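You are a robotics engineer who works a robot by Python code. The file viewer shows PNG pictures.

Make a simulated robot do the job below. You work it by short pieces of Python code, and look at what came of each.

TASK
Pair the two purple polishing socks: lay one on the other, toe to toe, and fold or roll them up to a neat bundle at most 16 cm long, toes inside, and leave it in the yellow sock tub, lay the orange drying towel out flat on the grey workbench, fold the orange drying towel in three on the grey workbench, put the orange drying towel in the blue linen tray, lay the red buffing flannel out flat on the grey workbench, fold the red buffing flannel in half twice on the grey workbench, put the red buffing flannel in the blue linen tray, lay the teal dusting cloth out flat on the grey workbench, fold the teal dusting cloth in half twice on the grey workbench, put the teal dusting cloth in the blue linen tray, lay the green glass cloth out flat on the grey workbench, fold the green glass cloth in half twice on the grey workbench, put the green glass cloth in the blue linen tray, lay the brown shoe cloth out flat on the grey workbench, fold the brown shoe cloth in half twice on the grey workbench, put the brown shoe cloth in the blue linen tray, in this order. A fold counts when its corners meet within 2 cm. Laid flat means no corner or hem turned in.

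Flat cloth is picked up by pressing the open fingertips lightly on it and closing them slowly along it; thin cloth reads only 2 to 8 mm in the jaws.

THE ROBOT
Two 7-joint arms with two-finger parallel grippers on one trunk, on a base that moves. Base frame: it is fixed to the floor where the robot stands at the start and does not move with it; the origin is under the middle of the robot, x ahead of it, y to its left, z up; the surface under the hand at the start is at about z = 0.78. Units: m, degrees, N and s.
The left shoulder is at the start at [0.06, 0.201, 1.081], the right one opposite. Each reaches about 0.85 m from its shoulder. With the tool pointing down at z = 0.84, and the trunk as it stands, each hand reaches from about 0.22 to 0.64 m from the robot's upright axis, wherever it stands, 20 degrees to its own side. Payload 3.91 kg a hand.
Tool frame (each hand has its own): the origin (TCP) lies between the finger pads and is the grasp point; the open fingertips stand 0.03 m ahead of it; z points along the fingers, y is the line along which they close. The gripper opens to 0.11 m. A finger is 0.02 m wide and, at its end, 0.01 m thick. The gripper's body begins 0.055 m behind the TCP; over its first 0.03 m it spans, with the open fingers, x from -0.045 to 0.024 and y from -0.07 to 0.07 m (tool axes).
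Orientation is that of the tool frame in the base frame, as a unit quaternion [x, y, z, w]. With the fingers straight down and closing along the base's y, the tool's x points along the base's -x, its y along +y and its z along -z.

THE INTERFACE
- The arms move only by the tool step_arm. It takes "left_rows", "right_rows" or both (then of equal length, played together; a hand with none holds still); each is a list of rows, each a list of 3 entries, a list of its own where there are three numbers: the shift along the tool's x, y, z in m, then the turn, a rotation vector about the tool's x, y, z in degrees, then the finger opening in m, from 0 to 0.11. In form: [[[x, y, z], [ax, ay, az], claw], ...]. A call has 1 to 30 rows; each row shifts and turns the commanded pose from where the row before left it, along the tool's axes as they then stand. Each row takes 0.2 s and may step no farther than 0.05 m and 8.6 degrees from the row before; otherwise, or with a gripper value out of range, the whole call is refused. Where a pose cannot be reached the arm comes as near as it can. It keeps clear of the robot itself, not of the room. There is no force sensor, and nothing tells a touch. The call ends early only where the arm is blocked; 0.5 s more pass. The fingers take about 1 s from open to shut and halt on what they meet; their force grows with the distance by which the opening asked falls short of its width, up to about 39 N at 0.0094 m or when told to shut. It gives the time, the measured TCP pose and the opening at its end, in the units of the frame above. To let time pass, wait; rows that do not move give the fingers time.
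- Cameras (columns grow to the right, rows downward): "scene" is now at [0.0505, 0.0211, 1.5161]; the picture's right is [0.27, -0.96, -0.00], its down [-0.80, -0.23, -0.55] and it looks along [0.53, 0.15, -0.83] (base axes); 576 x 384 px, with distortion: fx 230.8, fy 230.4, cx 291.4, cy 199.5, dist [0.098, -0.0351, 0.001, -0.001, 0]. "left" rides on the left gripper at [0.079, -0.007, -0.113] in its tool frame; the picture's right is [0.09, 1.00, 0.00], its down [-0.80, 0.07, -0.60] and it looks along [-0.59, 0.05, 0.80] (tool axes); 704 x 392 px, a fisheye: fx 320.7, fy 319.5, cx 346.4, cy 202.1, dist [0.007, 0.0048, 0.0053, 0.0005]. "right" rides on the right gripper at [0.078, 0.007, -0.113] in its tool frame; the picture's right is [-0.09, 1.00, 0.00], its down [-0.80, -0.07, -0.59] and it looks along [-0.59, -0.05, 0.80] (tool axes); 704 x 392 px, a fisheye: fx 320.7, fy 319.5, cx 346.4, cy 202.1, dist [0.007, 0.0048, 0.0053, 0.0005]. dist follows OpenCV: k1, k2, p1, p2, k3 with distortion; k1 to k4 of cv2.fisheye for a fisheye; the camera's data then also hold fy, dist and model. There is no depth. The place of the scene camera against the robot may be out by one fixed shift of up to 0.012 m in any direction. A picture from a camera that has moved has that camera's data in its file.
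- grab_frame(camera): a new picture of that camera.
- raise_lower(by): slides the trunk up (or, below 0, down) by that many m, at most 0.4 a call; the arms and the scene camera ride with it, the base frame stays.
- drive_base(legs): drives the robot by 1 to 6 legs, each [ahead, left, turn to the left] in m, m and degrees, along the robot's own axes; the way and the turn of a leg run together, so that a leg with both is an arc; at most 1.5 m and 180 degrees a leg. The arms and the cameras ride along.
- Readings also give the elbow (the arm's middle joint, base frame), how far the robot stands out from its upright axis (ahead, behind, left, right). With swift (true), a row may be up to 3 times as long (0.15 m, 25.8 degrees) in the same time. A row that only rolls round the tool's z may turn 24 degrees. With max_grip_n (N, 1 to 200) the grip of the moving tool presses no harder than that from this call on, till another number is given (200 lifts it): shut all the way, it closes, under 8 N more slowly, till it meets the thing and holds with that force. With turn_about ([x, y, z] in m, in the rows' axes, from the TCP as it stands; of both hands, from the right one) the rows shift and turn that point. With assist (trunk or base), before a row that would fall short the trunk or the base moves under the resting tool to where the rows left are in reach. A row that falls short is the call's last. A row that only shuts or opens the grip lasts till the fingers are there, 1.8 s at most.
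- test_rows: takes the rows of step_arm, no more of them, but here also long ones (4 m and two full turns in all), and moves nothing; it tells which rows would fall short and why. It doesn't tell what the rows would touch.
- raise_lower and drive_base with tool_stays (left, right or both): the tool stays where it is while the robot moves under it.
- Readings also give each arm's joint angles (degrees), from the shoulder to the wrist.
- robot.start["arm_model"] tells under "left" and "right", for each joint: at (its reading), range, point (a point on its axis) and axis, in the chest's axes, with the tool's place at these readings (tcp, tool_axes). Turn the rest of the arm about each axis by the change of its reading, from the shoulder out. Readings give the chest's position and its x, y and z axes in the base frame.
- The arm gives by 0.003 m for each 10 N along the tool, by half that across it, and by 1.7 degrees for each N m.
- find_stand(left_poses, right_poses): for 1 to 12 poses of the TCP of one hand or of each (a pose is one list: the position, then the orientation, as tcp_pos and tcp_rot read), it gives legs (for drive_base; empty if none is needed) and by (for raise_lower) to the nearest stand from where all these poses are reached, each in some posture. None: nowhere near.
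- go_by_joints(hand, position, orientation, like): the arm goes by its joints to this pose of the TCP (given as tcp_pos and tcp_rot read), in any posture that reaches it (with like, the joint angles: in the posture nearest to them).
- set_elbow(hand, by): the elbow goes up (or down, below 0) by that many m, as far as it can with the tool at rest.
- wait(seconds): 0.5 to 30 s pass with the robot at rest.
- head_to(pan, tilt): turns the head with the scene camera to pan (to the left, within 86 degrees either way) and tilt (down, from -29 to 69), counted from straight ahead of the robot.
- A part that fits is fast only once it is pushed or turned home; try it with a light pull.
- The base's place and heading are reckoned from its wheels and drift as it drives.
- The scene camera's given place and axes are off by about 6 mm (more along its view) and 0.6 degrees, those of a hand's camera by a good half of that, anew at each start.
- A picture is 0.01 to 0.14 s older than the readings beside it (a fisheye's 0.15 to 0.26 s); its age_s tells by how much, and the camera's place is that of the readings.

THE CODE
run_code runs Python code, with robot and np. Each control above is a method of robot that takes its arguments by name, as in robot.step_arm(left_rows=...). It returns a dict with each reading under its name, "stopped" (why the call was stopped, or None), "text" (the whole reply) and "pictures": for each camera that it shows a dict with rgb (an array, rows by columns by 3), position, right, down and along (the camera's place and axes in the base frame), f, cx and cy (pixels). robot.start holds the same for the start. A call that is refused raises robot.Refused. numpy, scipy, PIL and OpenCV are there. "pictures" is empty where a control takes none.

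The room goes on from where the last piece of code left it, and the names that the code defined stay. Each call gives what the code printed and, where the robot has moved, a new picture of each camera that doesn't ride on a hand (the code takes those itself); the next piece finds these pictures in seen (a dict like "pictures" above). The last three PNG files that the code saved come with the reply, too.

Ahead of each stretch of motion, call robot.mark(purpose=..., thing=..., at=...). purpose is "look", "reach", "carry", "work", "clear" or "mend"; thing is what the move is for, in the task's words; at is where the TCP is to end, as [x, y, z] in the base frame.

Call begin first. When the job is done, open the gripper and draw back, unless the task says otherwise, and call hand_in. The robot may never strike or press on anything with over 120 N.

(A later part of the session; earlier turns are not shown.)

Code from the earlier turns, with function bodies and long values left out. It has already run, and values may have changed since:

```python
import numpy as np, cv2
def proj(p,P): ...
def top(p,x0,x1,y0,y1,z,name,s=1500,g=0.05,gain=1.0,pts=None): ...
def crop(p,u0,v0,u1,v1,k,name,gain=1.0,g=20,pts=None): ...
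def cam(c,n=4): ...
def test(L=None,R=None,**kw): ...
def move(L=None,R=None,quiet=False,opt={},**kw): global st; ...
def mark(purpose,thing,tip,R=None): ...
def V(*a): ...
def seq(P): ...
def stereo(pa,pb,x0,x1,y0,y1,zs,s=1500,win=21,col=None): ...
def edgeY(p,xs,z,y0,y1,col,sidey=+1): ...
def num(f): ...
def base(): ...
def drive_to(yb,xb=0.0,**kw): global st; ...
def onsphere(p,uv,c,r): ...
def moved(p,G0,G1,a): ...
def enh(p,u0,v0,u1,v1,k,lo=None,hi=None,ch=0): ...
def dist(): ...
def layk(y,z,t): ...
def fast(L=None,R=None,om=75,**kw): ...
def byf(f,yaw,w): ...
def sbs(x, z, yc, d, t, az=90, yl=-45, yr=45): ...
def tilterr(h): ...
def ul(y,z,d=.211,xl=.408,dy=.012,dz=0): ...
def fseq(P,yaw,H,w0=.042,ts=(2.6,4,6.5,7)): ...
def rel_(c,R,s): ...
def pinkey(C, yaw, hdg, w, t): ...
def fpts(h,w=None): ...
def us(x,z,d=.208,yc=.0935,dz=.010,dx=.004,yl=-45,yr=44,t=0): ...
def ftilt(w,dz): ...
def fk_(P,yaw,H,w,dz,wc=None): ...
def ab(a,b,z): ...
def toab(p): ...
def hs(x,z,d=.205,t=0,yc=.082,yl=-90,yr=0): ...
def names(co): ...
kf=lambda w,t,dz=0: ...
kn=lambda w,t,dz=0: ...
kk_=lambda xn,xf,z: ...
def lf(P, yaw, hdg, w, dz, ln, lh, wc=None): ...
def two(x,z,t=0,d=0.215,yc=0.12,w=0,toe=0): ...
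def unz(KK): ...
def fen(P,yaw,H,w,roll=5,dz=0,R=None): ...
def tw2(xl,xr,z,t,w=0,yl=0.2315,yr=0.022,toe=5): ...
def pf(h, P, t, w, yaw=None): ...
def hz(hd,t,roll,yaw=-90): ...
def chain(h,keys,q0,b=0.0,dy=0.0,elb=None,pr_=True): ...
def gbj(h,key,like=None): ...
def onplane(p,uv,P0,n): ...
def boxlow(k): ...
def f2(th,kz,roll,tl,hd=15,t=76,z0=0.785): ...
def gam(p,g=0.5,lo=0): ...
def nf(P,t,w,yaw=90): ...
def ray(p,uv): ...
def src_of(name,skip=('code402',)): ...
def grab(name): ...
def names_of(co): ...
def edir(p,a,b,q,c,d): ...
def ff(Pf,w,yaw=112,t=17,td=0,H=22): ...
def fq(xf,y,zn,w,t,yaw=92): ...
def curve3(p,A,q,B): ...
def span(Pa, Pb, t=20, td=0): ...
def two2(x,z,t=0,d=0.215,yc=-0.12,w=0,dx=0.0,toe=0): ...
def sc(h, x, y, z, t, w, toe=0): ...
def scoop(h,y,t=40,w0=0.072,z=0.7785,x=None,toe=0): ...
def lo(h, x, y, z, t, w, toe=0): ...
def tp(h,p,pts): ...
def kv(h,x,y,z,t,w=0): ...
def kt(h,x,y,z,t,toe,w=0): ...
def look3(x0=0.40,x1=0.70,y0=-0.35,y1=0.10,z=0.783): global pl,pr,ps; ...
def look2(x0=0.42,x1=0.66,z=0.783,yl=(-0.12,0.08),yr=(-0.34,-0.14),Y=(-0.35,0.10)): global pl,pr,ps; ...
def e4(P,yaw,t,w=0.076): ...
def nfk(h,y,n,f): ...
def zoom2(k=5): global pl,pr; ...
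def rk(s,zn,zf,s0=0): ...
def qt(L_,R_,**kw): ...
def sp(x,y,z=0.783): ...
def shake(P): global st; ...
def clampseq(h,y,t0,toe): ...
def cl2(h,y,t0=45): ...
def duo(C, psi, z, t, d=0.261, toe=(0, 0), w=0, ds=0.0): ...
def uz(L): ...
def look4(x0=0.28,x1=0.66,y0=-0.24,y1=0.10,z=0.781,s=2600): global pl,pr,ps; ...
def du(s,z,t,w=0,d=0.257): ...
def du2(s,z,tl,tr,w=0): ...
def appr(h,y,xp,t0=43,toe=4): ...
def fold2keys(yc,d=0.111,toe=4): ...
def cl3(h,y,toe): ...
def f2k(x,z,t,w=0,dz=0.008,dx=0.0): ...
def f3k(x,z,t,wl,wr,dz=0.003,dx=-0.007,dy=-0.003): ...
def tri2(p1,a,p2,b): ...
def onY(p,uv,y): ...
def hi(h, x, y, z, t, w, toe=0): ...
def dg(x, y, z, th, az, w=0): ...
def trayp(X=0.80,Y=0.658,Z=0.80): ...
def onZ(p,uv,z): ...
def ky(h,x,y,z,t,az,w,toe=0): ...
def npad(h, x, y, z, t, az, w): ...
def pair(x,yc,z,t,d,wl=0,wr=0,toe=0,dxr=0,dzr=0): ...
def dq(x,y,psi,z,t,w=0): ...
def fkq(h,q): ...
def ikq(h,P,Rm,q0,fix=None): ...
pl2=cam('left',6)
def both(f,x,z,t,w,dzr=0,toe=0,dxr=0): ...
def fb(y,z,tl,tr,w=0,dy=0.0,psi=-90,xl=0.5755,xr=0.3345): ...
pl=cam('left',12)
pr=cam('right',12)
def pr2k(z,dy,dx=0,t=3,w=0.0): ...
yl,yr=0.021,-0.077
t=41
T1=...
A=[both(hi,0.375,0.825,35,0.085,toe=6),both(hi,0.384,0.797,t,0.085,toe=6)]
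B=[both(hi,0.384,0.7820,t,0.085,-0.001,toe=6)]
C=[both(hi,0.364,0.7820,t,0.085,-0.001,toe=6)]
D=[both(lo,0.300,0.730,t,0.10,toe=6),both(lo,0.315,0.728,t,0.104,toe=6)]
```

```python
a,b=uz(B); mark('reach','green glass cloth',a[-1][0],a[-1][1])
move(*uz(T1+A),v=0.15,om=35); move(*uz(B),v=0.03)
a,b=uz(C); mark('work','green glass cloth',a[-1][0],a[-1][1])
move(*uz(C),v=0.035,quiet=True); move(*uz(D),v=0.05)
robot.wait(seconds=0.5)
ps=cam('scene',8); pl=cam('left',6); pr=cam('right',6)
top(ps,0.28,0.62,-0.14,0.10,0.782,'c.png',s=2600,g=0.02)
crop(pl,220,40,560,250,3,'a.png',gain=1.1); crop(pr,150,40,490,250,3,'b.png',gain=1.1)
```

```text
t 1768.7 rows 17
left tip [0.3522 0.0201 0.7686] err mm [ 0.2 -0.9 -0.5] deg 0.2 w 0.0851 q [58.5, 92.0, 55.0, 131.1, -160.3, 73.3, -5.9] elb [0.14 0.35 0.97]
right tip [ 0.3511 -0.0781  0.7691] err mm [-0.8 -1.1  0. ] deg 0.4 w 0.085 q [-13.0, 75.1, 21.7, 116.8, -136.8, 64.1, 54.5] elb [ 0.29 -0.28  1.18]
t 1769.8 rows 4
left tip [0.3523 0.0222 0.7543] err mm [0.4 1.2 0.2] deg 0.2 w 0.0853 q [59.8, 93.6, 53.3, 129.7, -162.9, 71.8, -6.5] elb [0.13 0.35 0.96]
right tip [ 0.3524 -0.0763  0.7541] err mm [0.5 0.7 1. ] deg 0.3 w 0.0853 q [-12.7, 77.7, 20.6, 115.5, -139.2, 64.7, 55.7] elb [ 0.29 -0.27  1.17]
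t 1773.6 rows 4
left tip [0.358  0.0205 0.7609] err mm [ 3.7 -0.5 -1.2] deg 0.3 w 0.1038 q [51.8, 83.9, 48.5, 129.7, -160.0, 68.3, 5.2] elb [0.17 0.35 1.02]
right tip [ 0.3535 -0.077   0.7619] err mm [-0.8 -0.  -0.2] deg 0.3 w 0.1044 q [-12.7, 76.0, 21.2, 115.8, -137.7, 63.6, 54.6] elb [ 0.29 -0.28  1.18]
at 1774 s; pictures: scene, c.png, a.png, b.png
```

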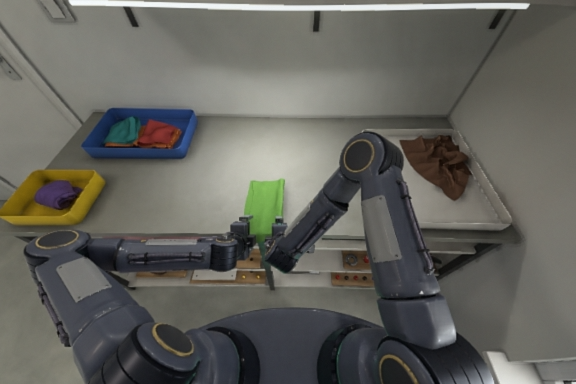

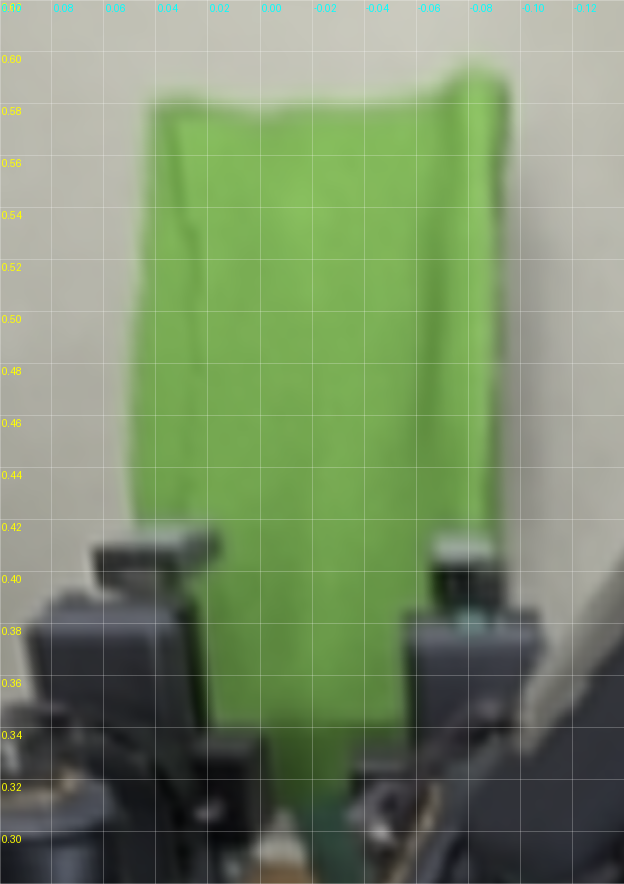

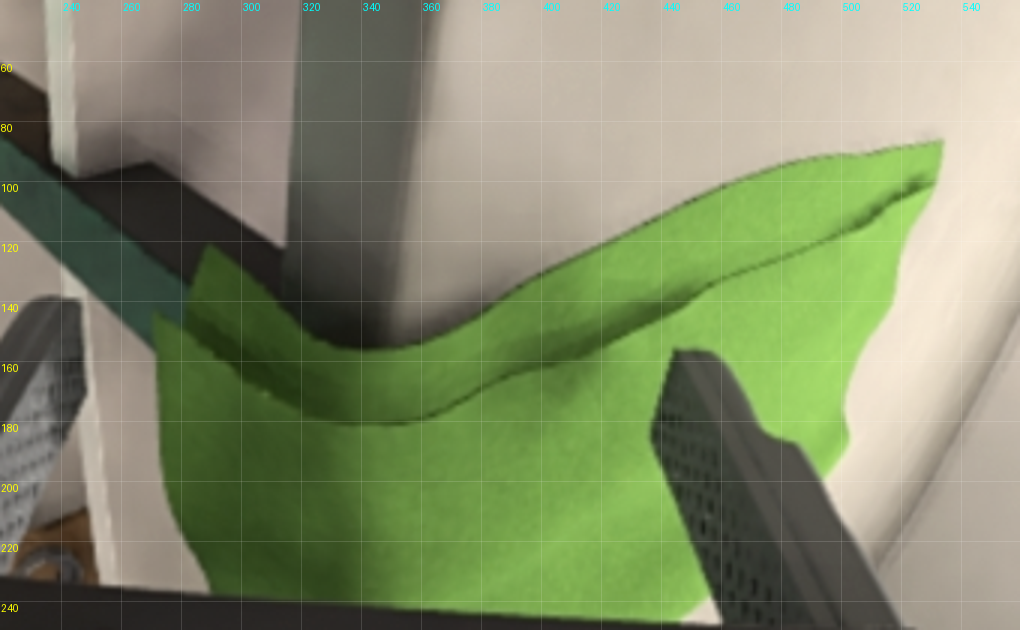

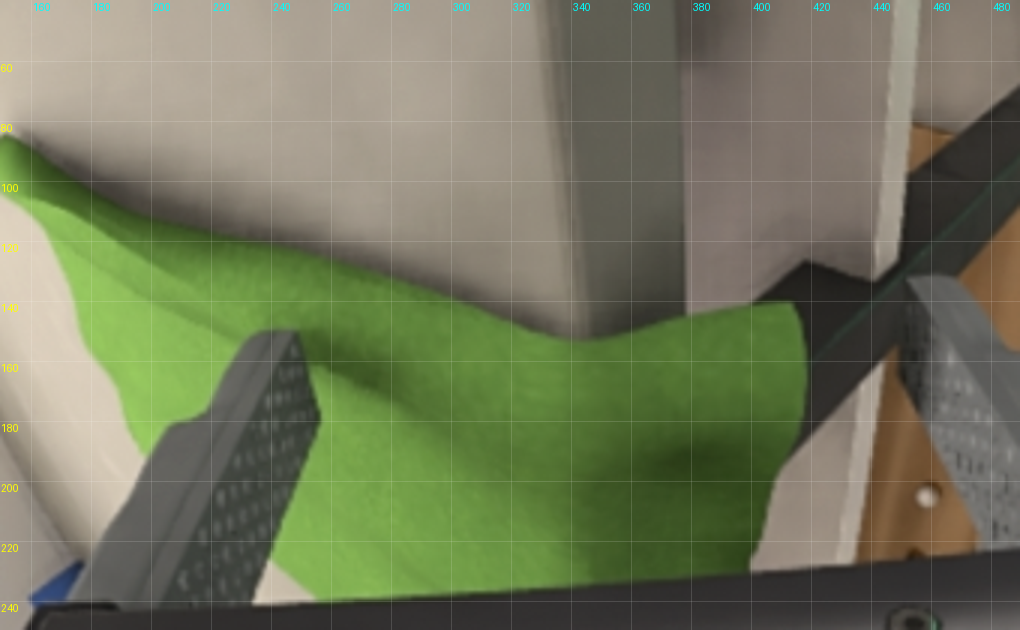

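```python
for n,p,uv,ys in (('T',pl,(271,144),(0.032,0.037)),('B',pl,(290,121),(0.042,0.047)),('tube',pr,(414,141),(-0.09,-0.095)),('tube2',pr,(411,190),(-0.06,-0.07))):
    print(n,[onY(p,uv,y) for y in ys])
print([onZ(pl,(346,150),0.779),onZ(pr,(338,150),0.779)])
```

```text
T [array([0.3273, 0.032 , 0.7395]), array([0.3236, 0.037 , 0.7465])]
B [array([0.3384, 0.042 , 0.74  ]), array([0.3335, 0.047 , 0.7478])]
tube [array([ 0.3219, -0.09  ,  0.7531]), array([ 0.3179, -0.095 ,  0.7601])]
tube2 [array([ 0.3226, -0.06  ,  0.7524]), array([ 0.3169, -0.07  ,  0.7626])]
[array([0.342, 0.045, 0.779]), array([ 0.345, -0.091,  0.779])]
at 1774 s; pictures: none, as the robot has not moved
```

```python
B=[both(hi,0.378,0.790,t,0.10,toe=6),both(hi,0.378,0.7820,t,0.10,-0.001,toe=6)]
C=[both(hi,0.390,0.7820,t,0.10,-0.001,toe=6)]
D=[both(lo,0.318,0.731,t,0.10,toe=6)]
if test(*uz(B+C+D)):
    a,b=uz(C); mark('mend','green glass cloth',a[-1][0],a[-1][1])
    move(*uz(B),v=0.04,quiet=True); move(*uz(C),v=0.03,quiet=True); move(*uz(D),v=0.05)
    robot.wait(seconds=0.5)
    ps=cam('scene',8); pl=cam('left',6); pr=cam('right',6)
    crop(pl,220,40,560,250,3,'a.png',gain=1.1); crop(pr,150,40,490,250,3,'b.png',gain=1.1)
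```

```text
test 6 every row is in reach
t 1777.7 rows 3
left tip [0.3577 0.0206 0.7641] err mm [ 2.  -0.4  0.3] deg 0.3 w 0.1 q [52.0, 83.8, 49.0, 129.8, -159.3, 68.3, 4.7] elb [0.17 0.35 1.02]
right tip [ 0.3549 -0.0778  0.7641] err mm [-0.8 -0.8  0.3] deg 0.3 w 0.0998 q [-13.0, 75.7, 21.0, 115.9, -137.8, 63.7, 54.7] elb [ 0.29 -0.28  1.18]
at 1778 s; pictures: scene, a.png, b.png
```

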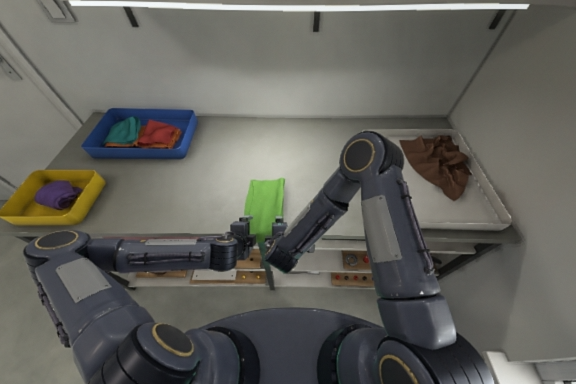

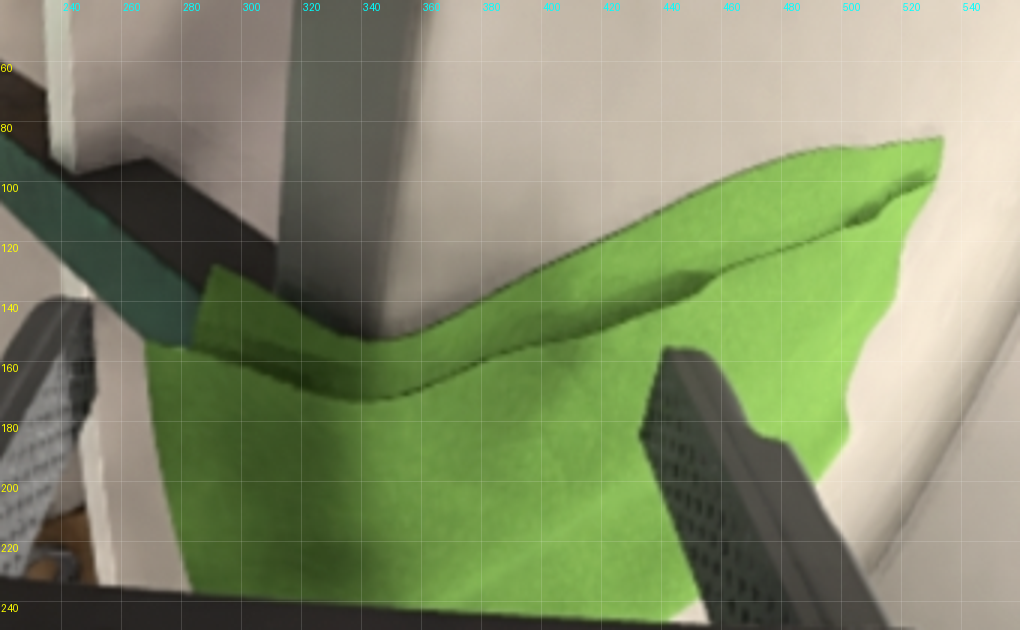

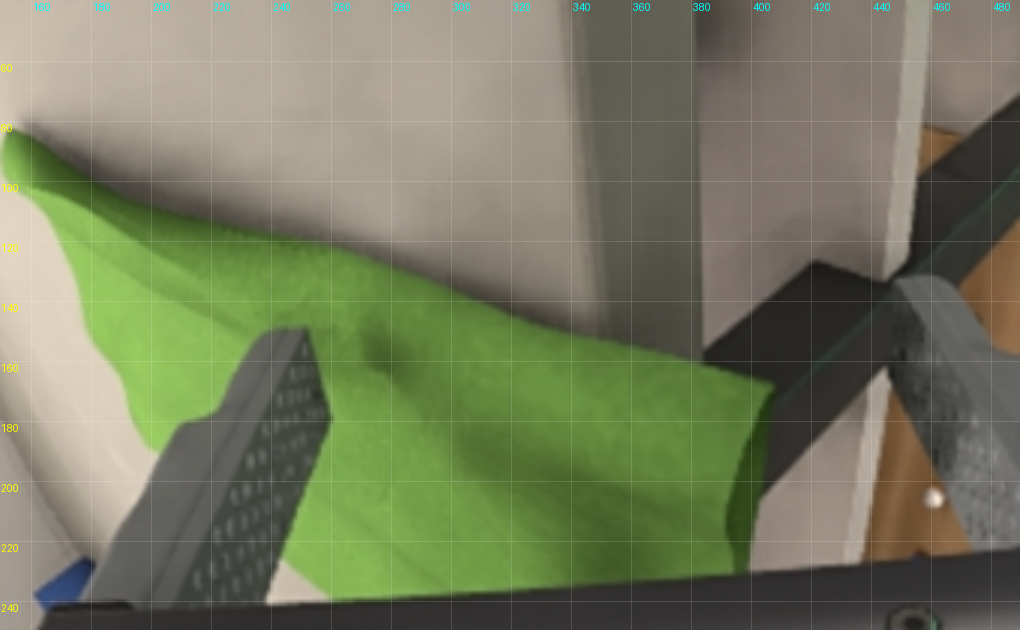

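```python
for n,p,uv,ys in (('T',pl,(268,154),(0.032,0.037)),('B',pl,(290,127),(0.042,0.047)),('tube',pr,(407,168),(-0.09,-0.095))):
    print(n,[onY(p,uv,y) for y in ys])
top(ps,0.28,0.62,-0.14,0.10,0.782,'c.png',s=2600,g=0.02)
```

```text
T [array([0.3215, 0.032 , 0.7486]), array([0.3182, 0.037 , 0.7552])]
B [array([0.335 , 0.042 , 0.7473]), array([0.3303, 0.047 , 0.7548])]
tube [array([ 0.3168, -0.09  ,  0.7737]), array([ 0.3134, -0.095 ,  0.7795])]
at 1778 s; pictures: c.png
```

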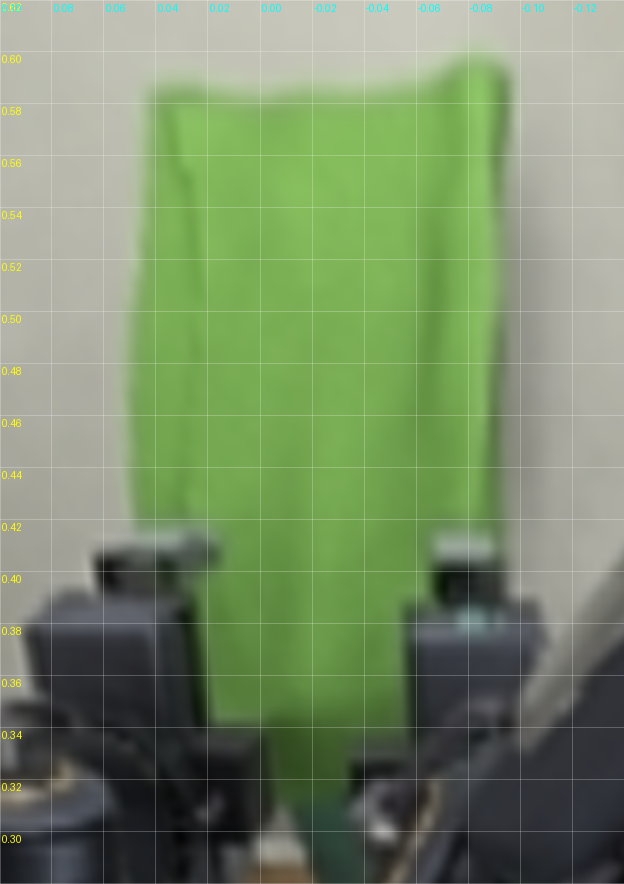

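```python
B=[hi('l',0.378,yl-0.008,0.790,t,0.10,6),hi('l',0.378,yl-0.008,0.7803,t,0.10,6)]
C=[hi('l',0.386,yl-0.008,0.7803,t,0.10,6)]
D=[lo('l',0.316,yl,0.733,t,0.098,6)]
if test(B+C+D,None):
    move(B,None,v=0.04); move(C,None,v=0.025); move(D,None,v=0.05,quiet=True)
    robot.wait(seconds=0.5)
    ps=cam('scene',8); pl=cam('left',6); pr=cam('right',6)
    crop(pl,220,40,560,250,3,'a.png',gain=1.1); crop(pr,150,40,490,250,3,'b.png',gain=1.1)
    top(ps,0.28,0.62,-0.14,0.10,0.782,'c.png',s=2600,g=0.02)
```

```text
test 6 every row is in reach
t 1779.6 rows 5
left tip [0.3434 0.0122 0.75  ] err mm [ 3.2 -0.8  2.5] deg 0.2 w 0.1003 q [49.4, 84.6, 43.5, 130.5, -164.4, 69.9, 10.9] elb [0.18 0.34 1.02]
t 1780.7 rows 3
left tip [0.3498 0.0129 0.7488] err mm [ 1.5 -0.1  1.3] deg 0.3 w 0.0998 q [49.0, 84.3, 43.9, 129.5, -163.8, 68.9, 10.6] elb [0.18 0.33 1.02]
at 1783 s; pictures: scene, a.png, b.png, c.png
```

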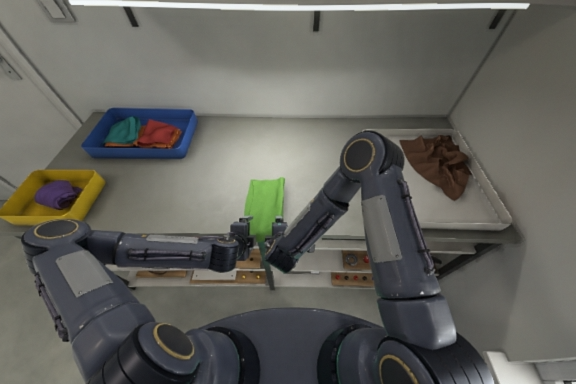

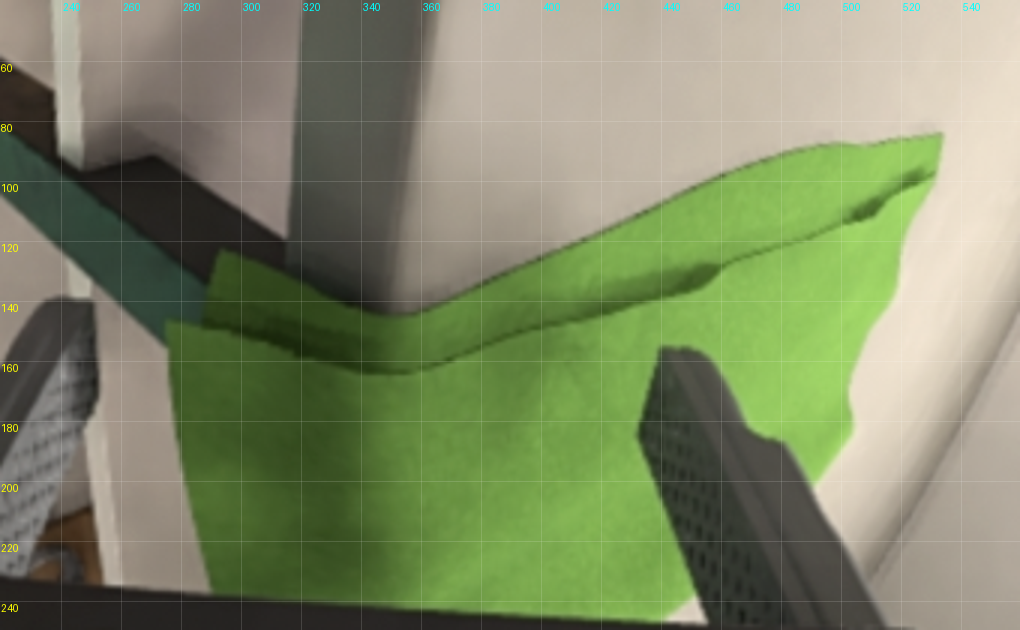

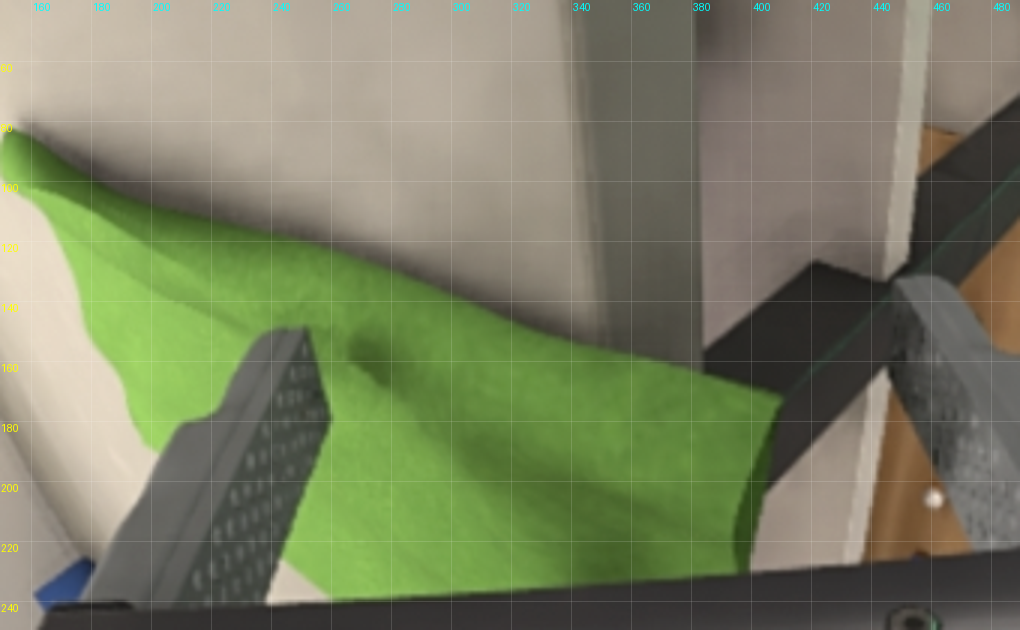

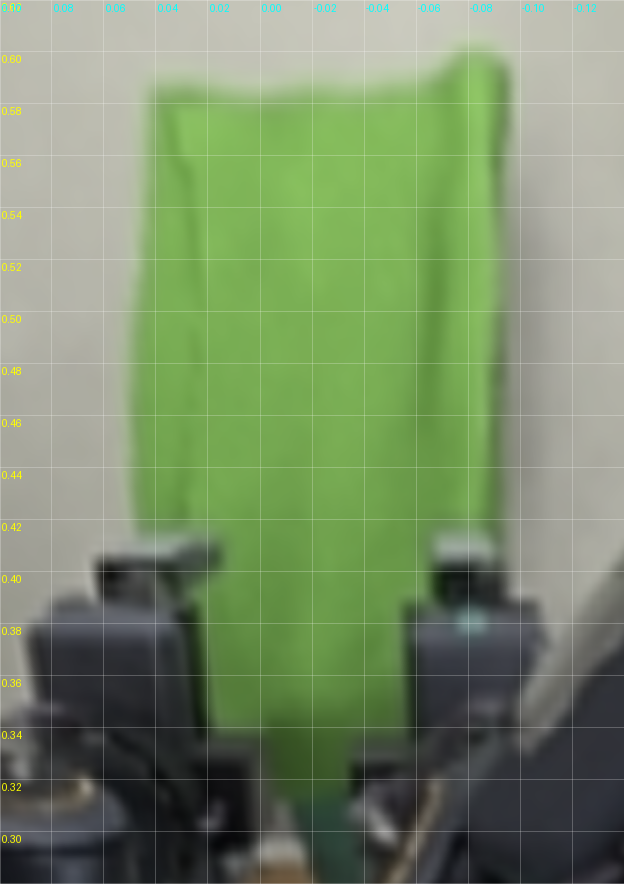

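```python
for n,p,uv,ys in (('T',pl,(275,147),(0.032,0.037)),('B',pl,(293,122),(0.042,0.047)),('Tmid',pl,(277,175),(0.02,0.015)),('Tmid2',pl,(281,200),(0.01,0.0)),('tube',pr,(410,172),(-0.09,-0.095))):
    print(n,[onY(p,uv,y) for y in ys])
print(tri2(pl,(275,147),pl2,(275,147)) if False else '')
crop(ps,245,225,290,255,22,'a.png',gain=1.6)
```

```text
T [array([0.325 , 0.032 , 0.7474]), array([0.3213, 0.037 , 0.7543])]
B [array([0.3364, 0.042 , 0.7462]), array([0.3314, 0.047 , 0.7541])]
Tmid [array([0.3219, 0.02  , 0.7538]), array([0.325 , 0.015 , 0.7481])]
Tmid2 [array([0.3193, 0.01  , 0.7611]), array([0.3247, 0.    , 0.7514])]
tube [array([ 0.3144, -0.09  ,  0.7753]), array([ 0.3111, -0.095 ,  0.781 ])]
at 1783 s; pictures: a.png
```

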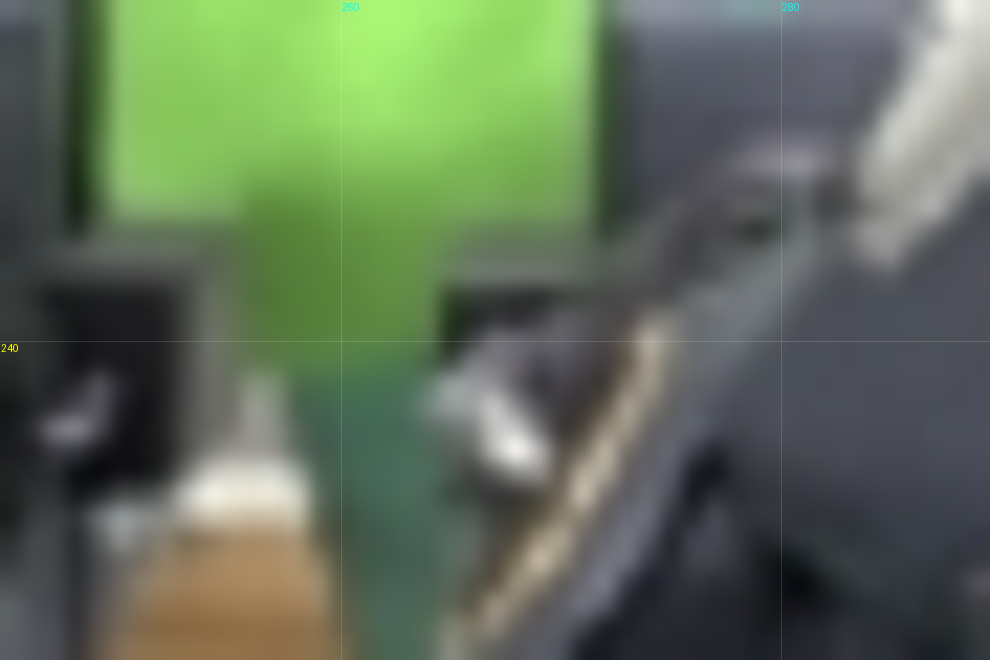

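```python
def bk(xl_,yl_,zl_,wl_,toel,xr_,zr_,wr_): return [lo('l',xl_,yl_,zl_,t,wl_,toel),lo('r',xr_,yr,zr_,t,wr_,6)]
E1=[bk(0.316,-0.010,0.738,0.092,15,0.325,0.74,0.092),bk(0.334,-0.010,0.743,0.085,15,0.335,0.75,0.08),bk(0.332,-0.010,0.757,0.068,15,0.334,0.76,0.066),bk(0.330,-0.010,0.769,0.054,15,0.333,0.77,0.052),bk(0.333,-0.010,0.783,0.04,15,0.335,0.783,0.04)]
E2=[bk(0.334,yl,0.786,0.034,6,0.336,0.787,0.034)]
if test(*uz(E1+E2)):
    a,b=uz(E2); mark('reach','green glass cloth',a[-1][0],a[-1][1])
    move(*uz(E1),v=0.05,quiet=True); move(*uz(E2),v=0.035)
    pl=cam('left',6); pr=cam('right',6)
    crop(pl,240,50,500,250,4,'a.png',gain=1.1); crop(pr,200,50,460,250,4,'b.png',gain=1.1)
```

```text
test 8 every row is in reach
t 1787.1 rows 6
left tip [0.3499 0.0211 0.7976] err mm [3.  0.1 0.4] deg 0.5 w 0.0345 q [48.1, 75.3, 50.0, 134.2, -153.5, 67.8, 10.1] elb [0.18 0.34 1.07]
right tip [ 0.348  -0.0777  0.7981] err mm [-0.8 -0.7 -0.1] deg 0.3 w 0.0384 q [-14.0, 69.6, 23.7, 119.7, -132.5, 62.9, 52.7] elb [ 0.28 -0.28  1.21]
at 1787 s; pictures: scene, a.png, b.png
```

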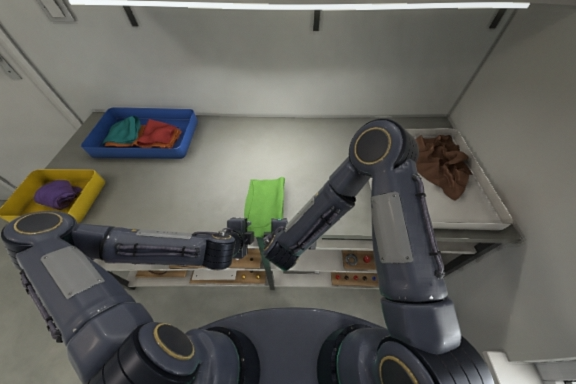

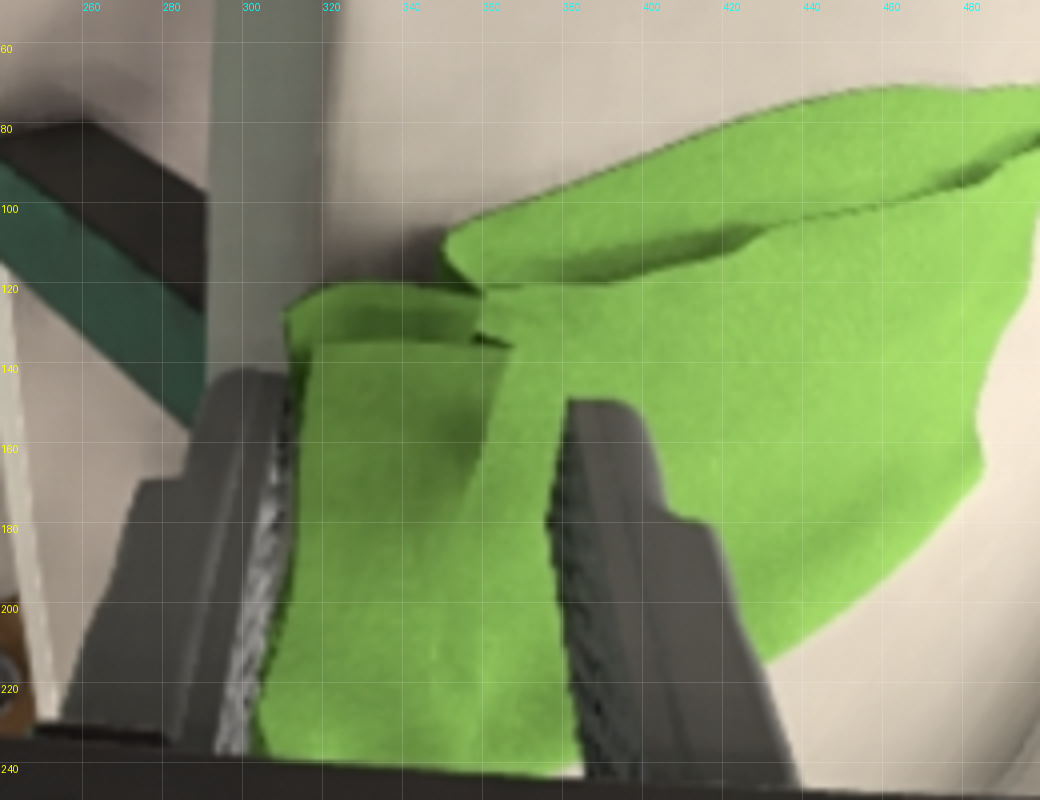

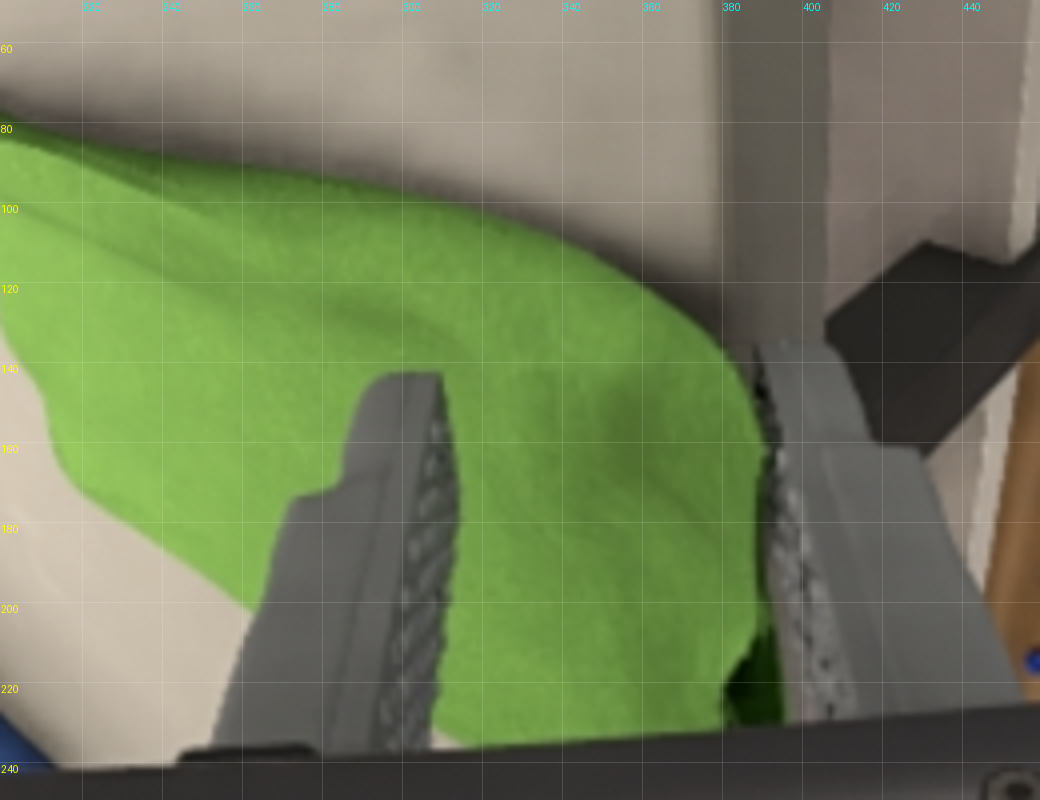

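```python
for uv in ((318,136),(340,135),(366,137),(358,133),(360,122),(390,120),(430,107)): print('T',uv,onY(pl,uv,0.033))
for uv in ((311,127),(325,120),(360,123),(350,110),(400,90)): print('B',uv,onY(pl,uv,0.044))
for uv in ((314,160),(312,190),(304,228)): print('Tend',uv,onY(pl,uv,0.02),onY(pl,uv,0.005),onY(pl,uv,-0.01))
ps=cam('scene',8); crop(ps,235,200,295,255,16,'a.png',gain=1.2)
```

```text
T (318, 136) [0.3411 0.033  0.7831]
T (340, 135) [0.3513 0.033  0.7884]
T (366, 137) [0.3617 0.033  0.7971]
T (358, 133) [0.3608 0.033  0.7918]
T (360, 122) [0.3701 0.033  0.7832]
T (390, 120) [0.3875 0.033  0.7901]
T (430, 107) [0.4272 0.033  0.79  ]
B (311, 127) [0.3321 0.044  0.7892]
B (325, 120) [0.3418 0.044  0.7872]
B (360, 123) [0.3545 0.044  0.7984]
B (350, 110) [0.3596 0.044  0.7851]
B (400, 90) [0.4069 0.044  0.7782]
Tend (314, 160) [0.338  0.02   0.7846] [0.3507 0.005  0.7678] [ 0.3634 -0.01    0.751 ]
Tend (312, 190) [0.3231 0.02   0.8037] [0.3335 0.005  0.7898] [ 0.3439 -0.01    0.7759]
Tend (304, 228) [0.3064 0.02   0.8213] [0.3142 0.005  0.81  ] [ 0.322  -0.01    0.7988]
at 1787 s; pictures: a.png
```

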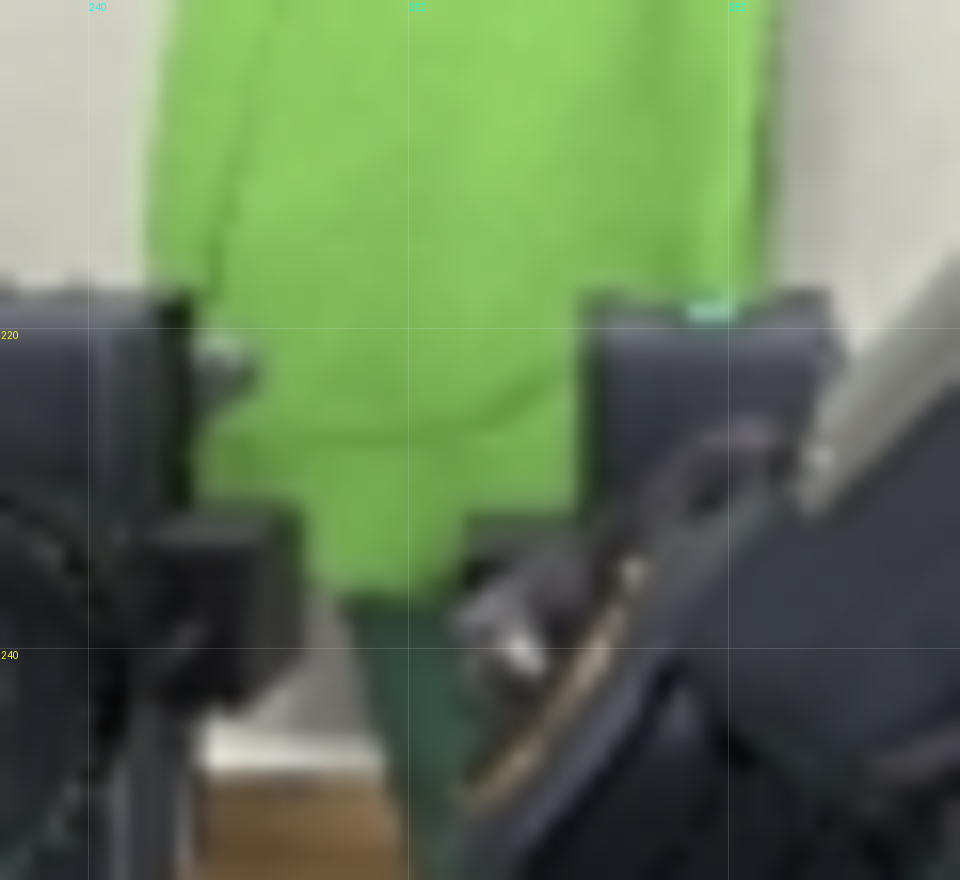

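```python
F=[bk(0.331,yl,0.778,0.04,6,0.336,0.790,0.014),bk(0.328,0.0,0.772,0.045,11,0.3365,0.792,0.0),bk(0.329,-0.012,0.772,0.045,15,0.3365,0.792,0.0),bk(0.332,-0.012,0.786,0.03,15,0.3365,0.792,0.0)]
if test(*uz(F)):
    a,b=uz(F); mark('mend','green glass cloth',a[-1][0],a[-1][1])
    move(a,b,v=0.035)
    robot.wait(seconds=0.5)
    pl=cam('left',6); pr=cam('right',6)
    crop(pl,240,30,500,250,4,'a.png',gain=1.1); crop(pr,200,50,460,250,4,'b.png',gain=1.1)
```

```text
test 6 every row is in reach
t 1789.1 rows 9
left tip [ 0.3466 -0.0112  0.7957] err mm [ 3.2  0.8 -0.1] deg 0.3 w 0.0299 q [49.5, 76.8, 50.0, 133.5, -156.2, 58.9, 9.4] elb [0.17 0.34 1.06]
right tip [ 0.3354 -0.078   0.7917] err mm [-1.1 -1.  -0.3] deg 0.1 w 0.0023 q [-14.7, 71.2, 23.5, 120.9, -133.7, 65.3, 55.1] elb [ 0.28 -0.28  1.2 ]
at 1790 s; pictures: scene, a.png, b.png
```

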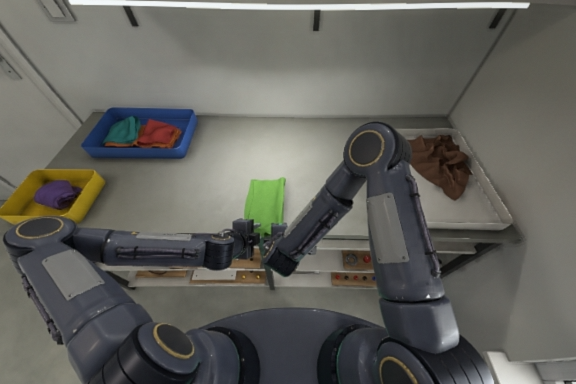

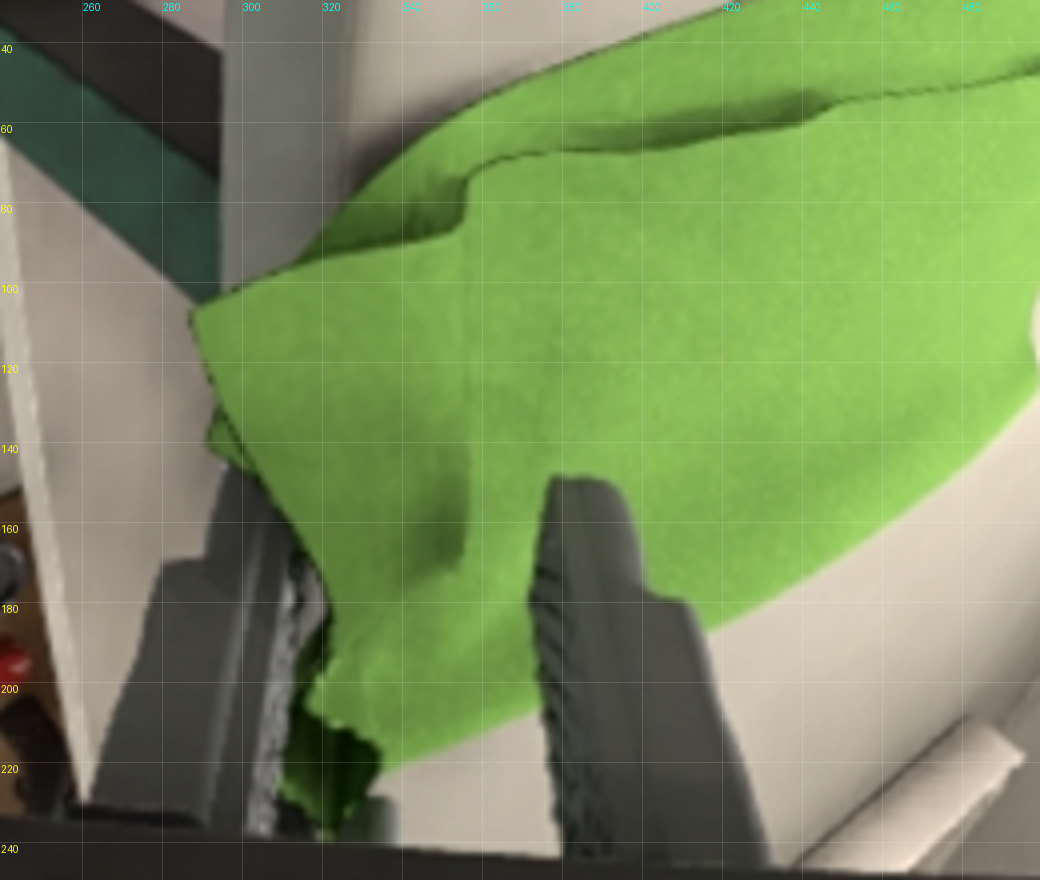

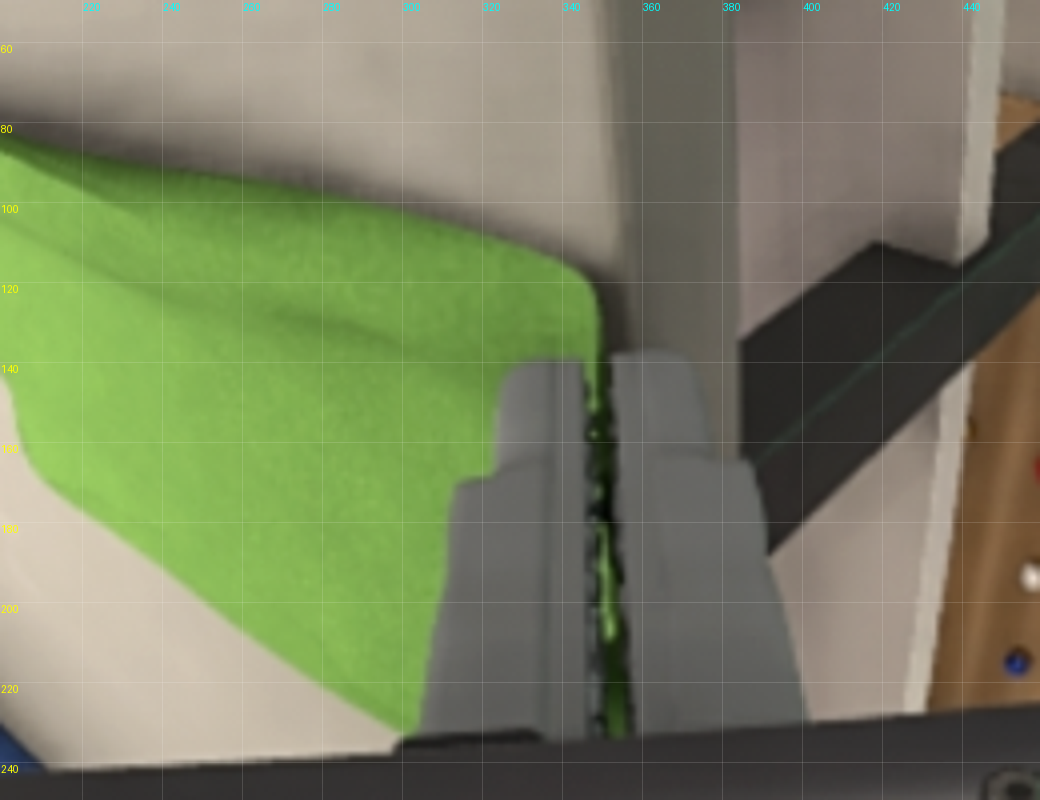

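```python
pl=cam('left',12)
crop(pl,275,80,385,240,7,'a.png',gain=1.5)
for n,P_ in (('Bhang',V(0.333,0.044,0.754)),('Bflat',V(0.315,0.044,0.78)),('tipL',V(0.335,-0.001,0.786)),('s2',V(0.322,-0.001,0.801)),('tipR',V(0.335,-0.021,0.786))): print(n,np.round(np.ravel(proj(pl,P_))))
for uv in ((287,108),(355,88),(357,72)): print('T',uv,onY(pl,uv,0.033))
print(onY(pl,(291,139),0.02),onY(pl,(291,139),0.01),onY(pl,(291,139),0.0),pl['position'])
ps=cam('scene',8); crop(ps,235,200,295,255,16,'b.png',gain=1.2)
```

```text
Bhang [279.  41.]
Bflat [272.  73.]
tipL [319. 147.]
s2 [315. 176.]
tipR [318. 174.]
T (287, 108) [0.315  0.033  0.7907]
T (355, 88) [0.3472 0.033  0.7936]
T (357, 72) [0.3577 0.033  0.7828]
[0.3141 0.02   0.7943] [0.3202 0.01   0.7843] [0.3262 0.     0.7743] [0.2626 0.1053 0.8799]
at 1790 s; pictures: a.png, b.png
```

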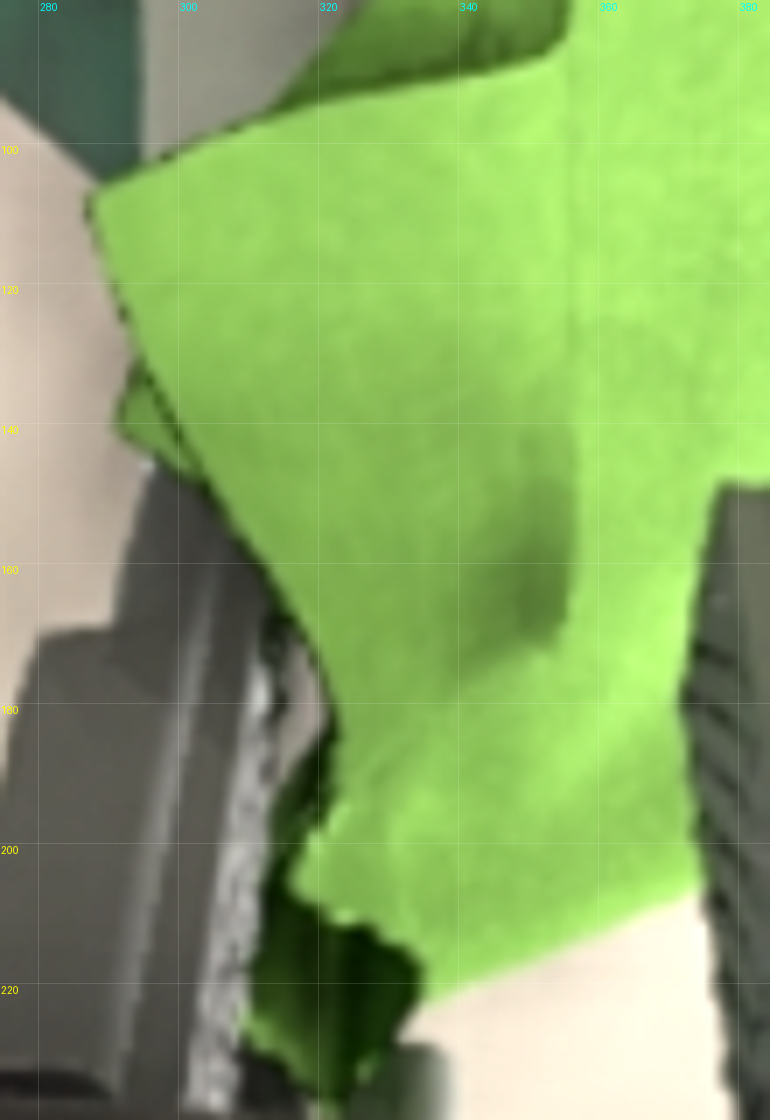

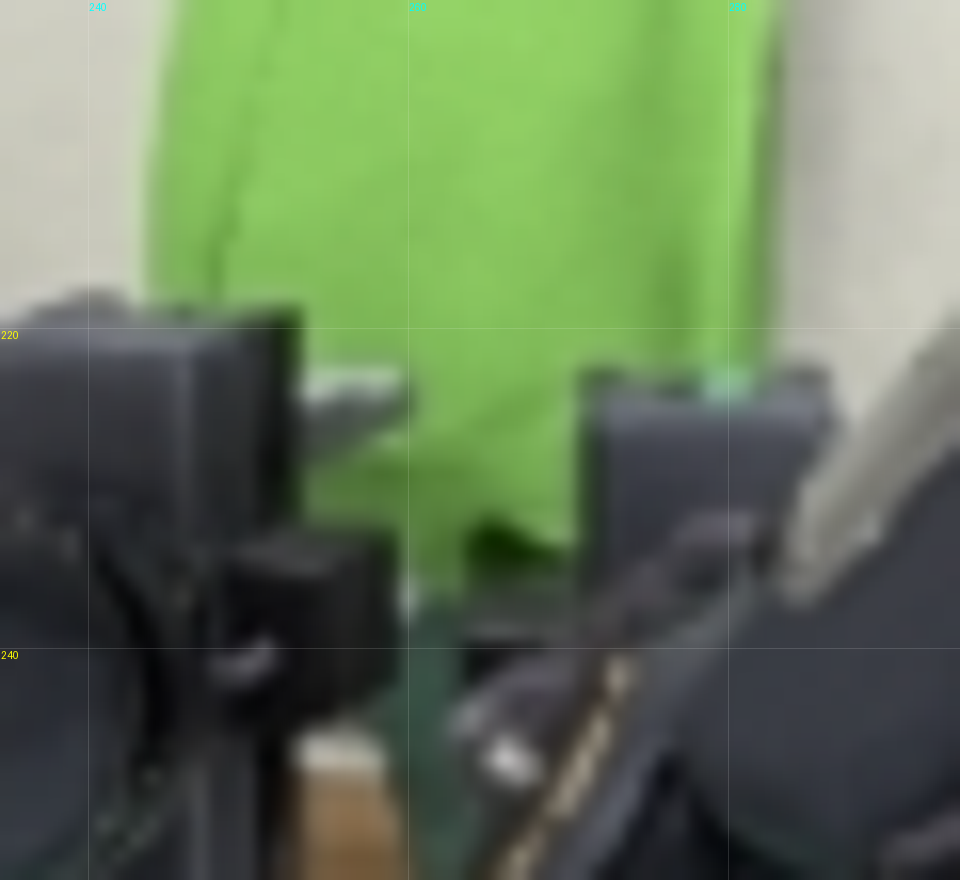

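```python
K=[lo('l',0.318,0.0,0.772,t,0.04,12),lo('l',0.29,0.012,0.765,t,0.04,8),lo('l',0.285,0.02,0.81,36,0.03,6)]
if test(K,None):
    mark('mend','green glass cloth',K[-1][0],K[-1][1])
    move(K,None,v=0.07)
    robot.wait(seconds=0.7)
    pl=cam('left',8)
    crop(pl,260,20,540,230,4,'a.png',gain=1.1)
    top(pl,0.28,0.46,-0.08,0.08,0.781,'b.png',s=5000,g=0.01)
```

```text
test 5 every row is in reach
t 1791.6 rows 8
left tip [0.2994 0.0201 0.8197] err mm [2.2 0.1 0.9] deg 0.5 w 0.0299 q [48.2, 72.2, 53.9, 142.6, -145.0, 73.0, 11.5] elb [0.17 0.35 1.1 ]
at 1792 s; pictures: scene, a.png, b.png
```

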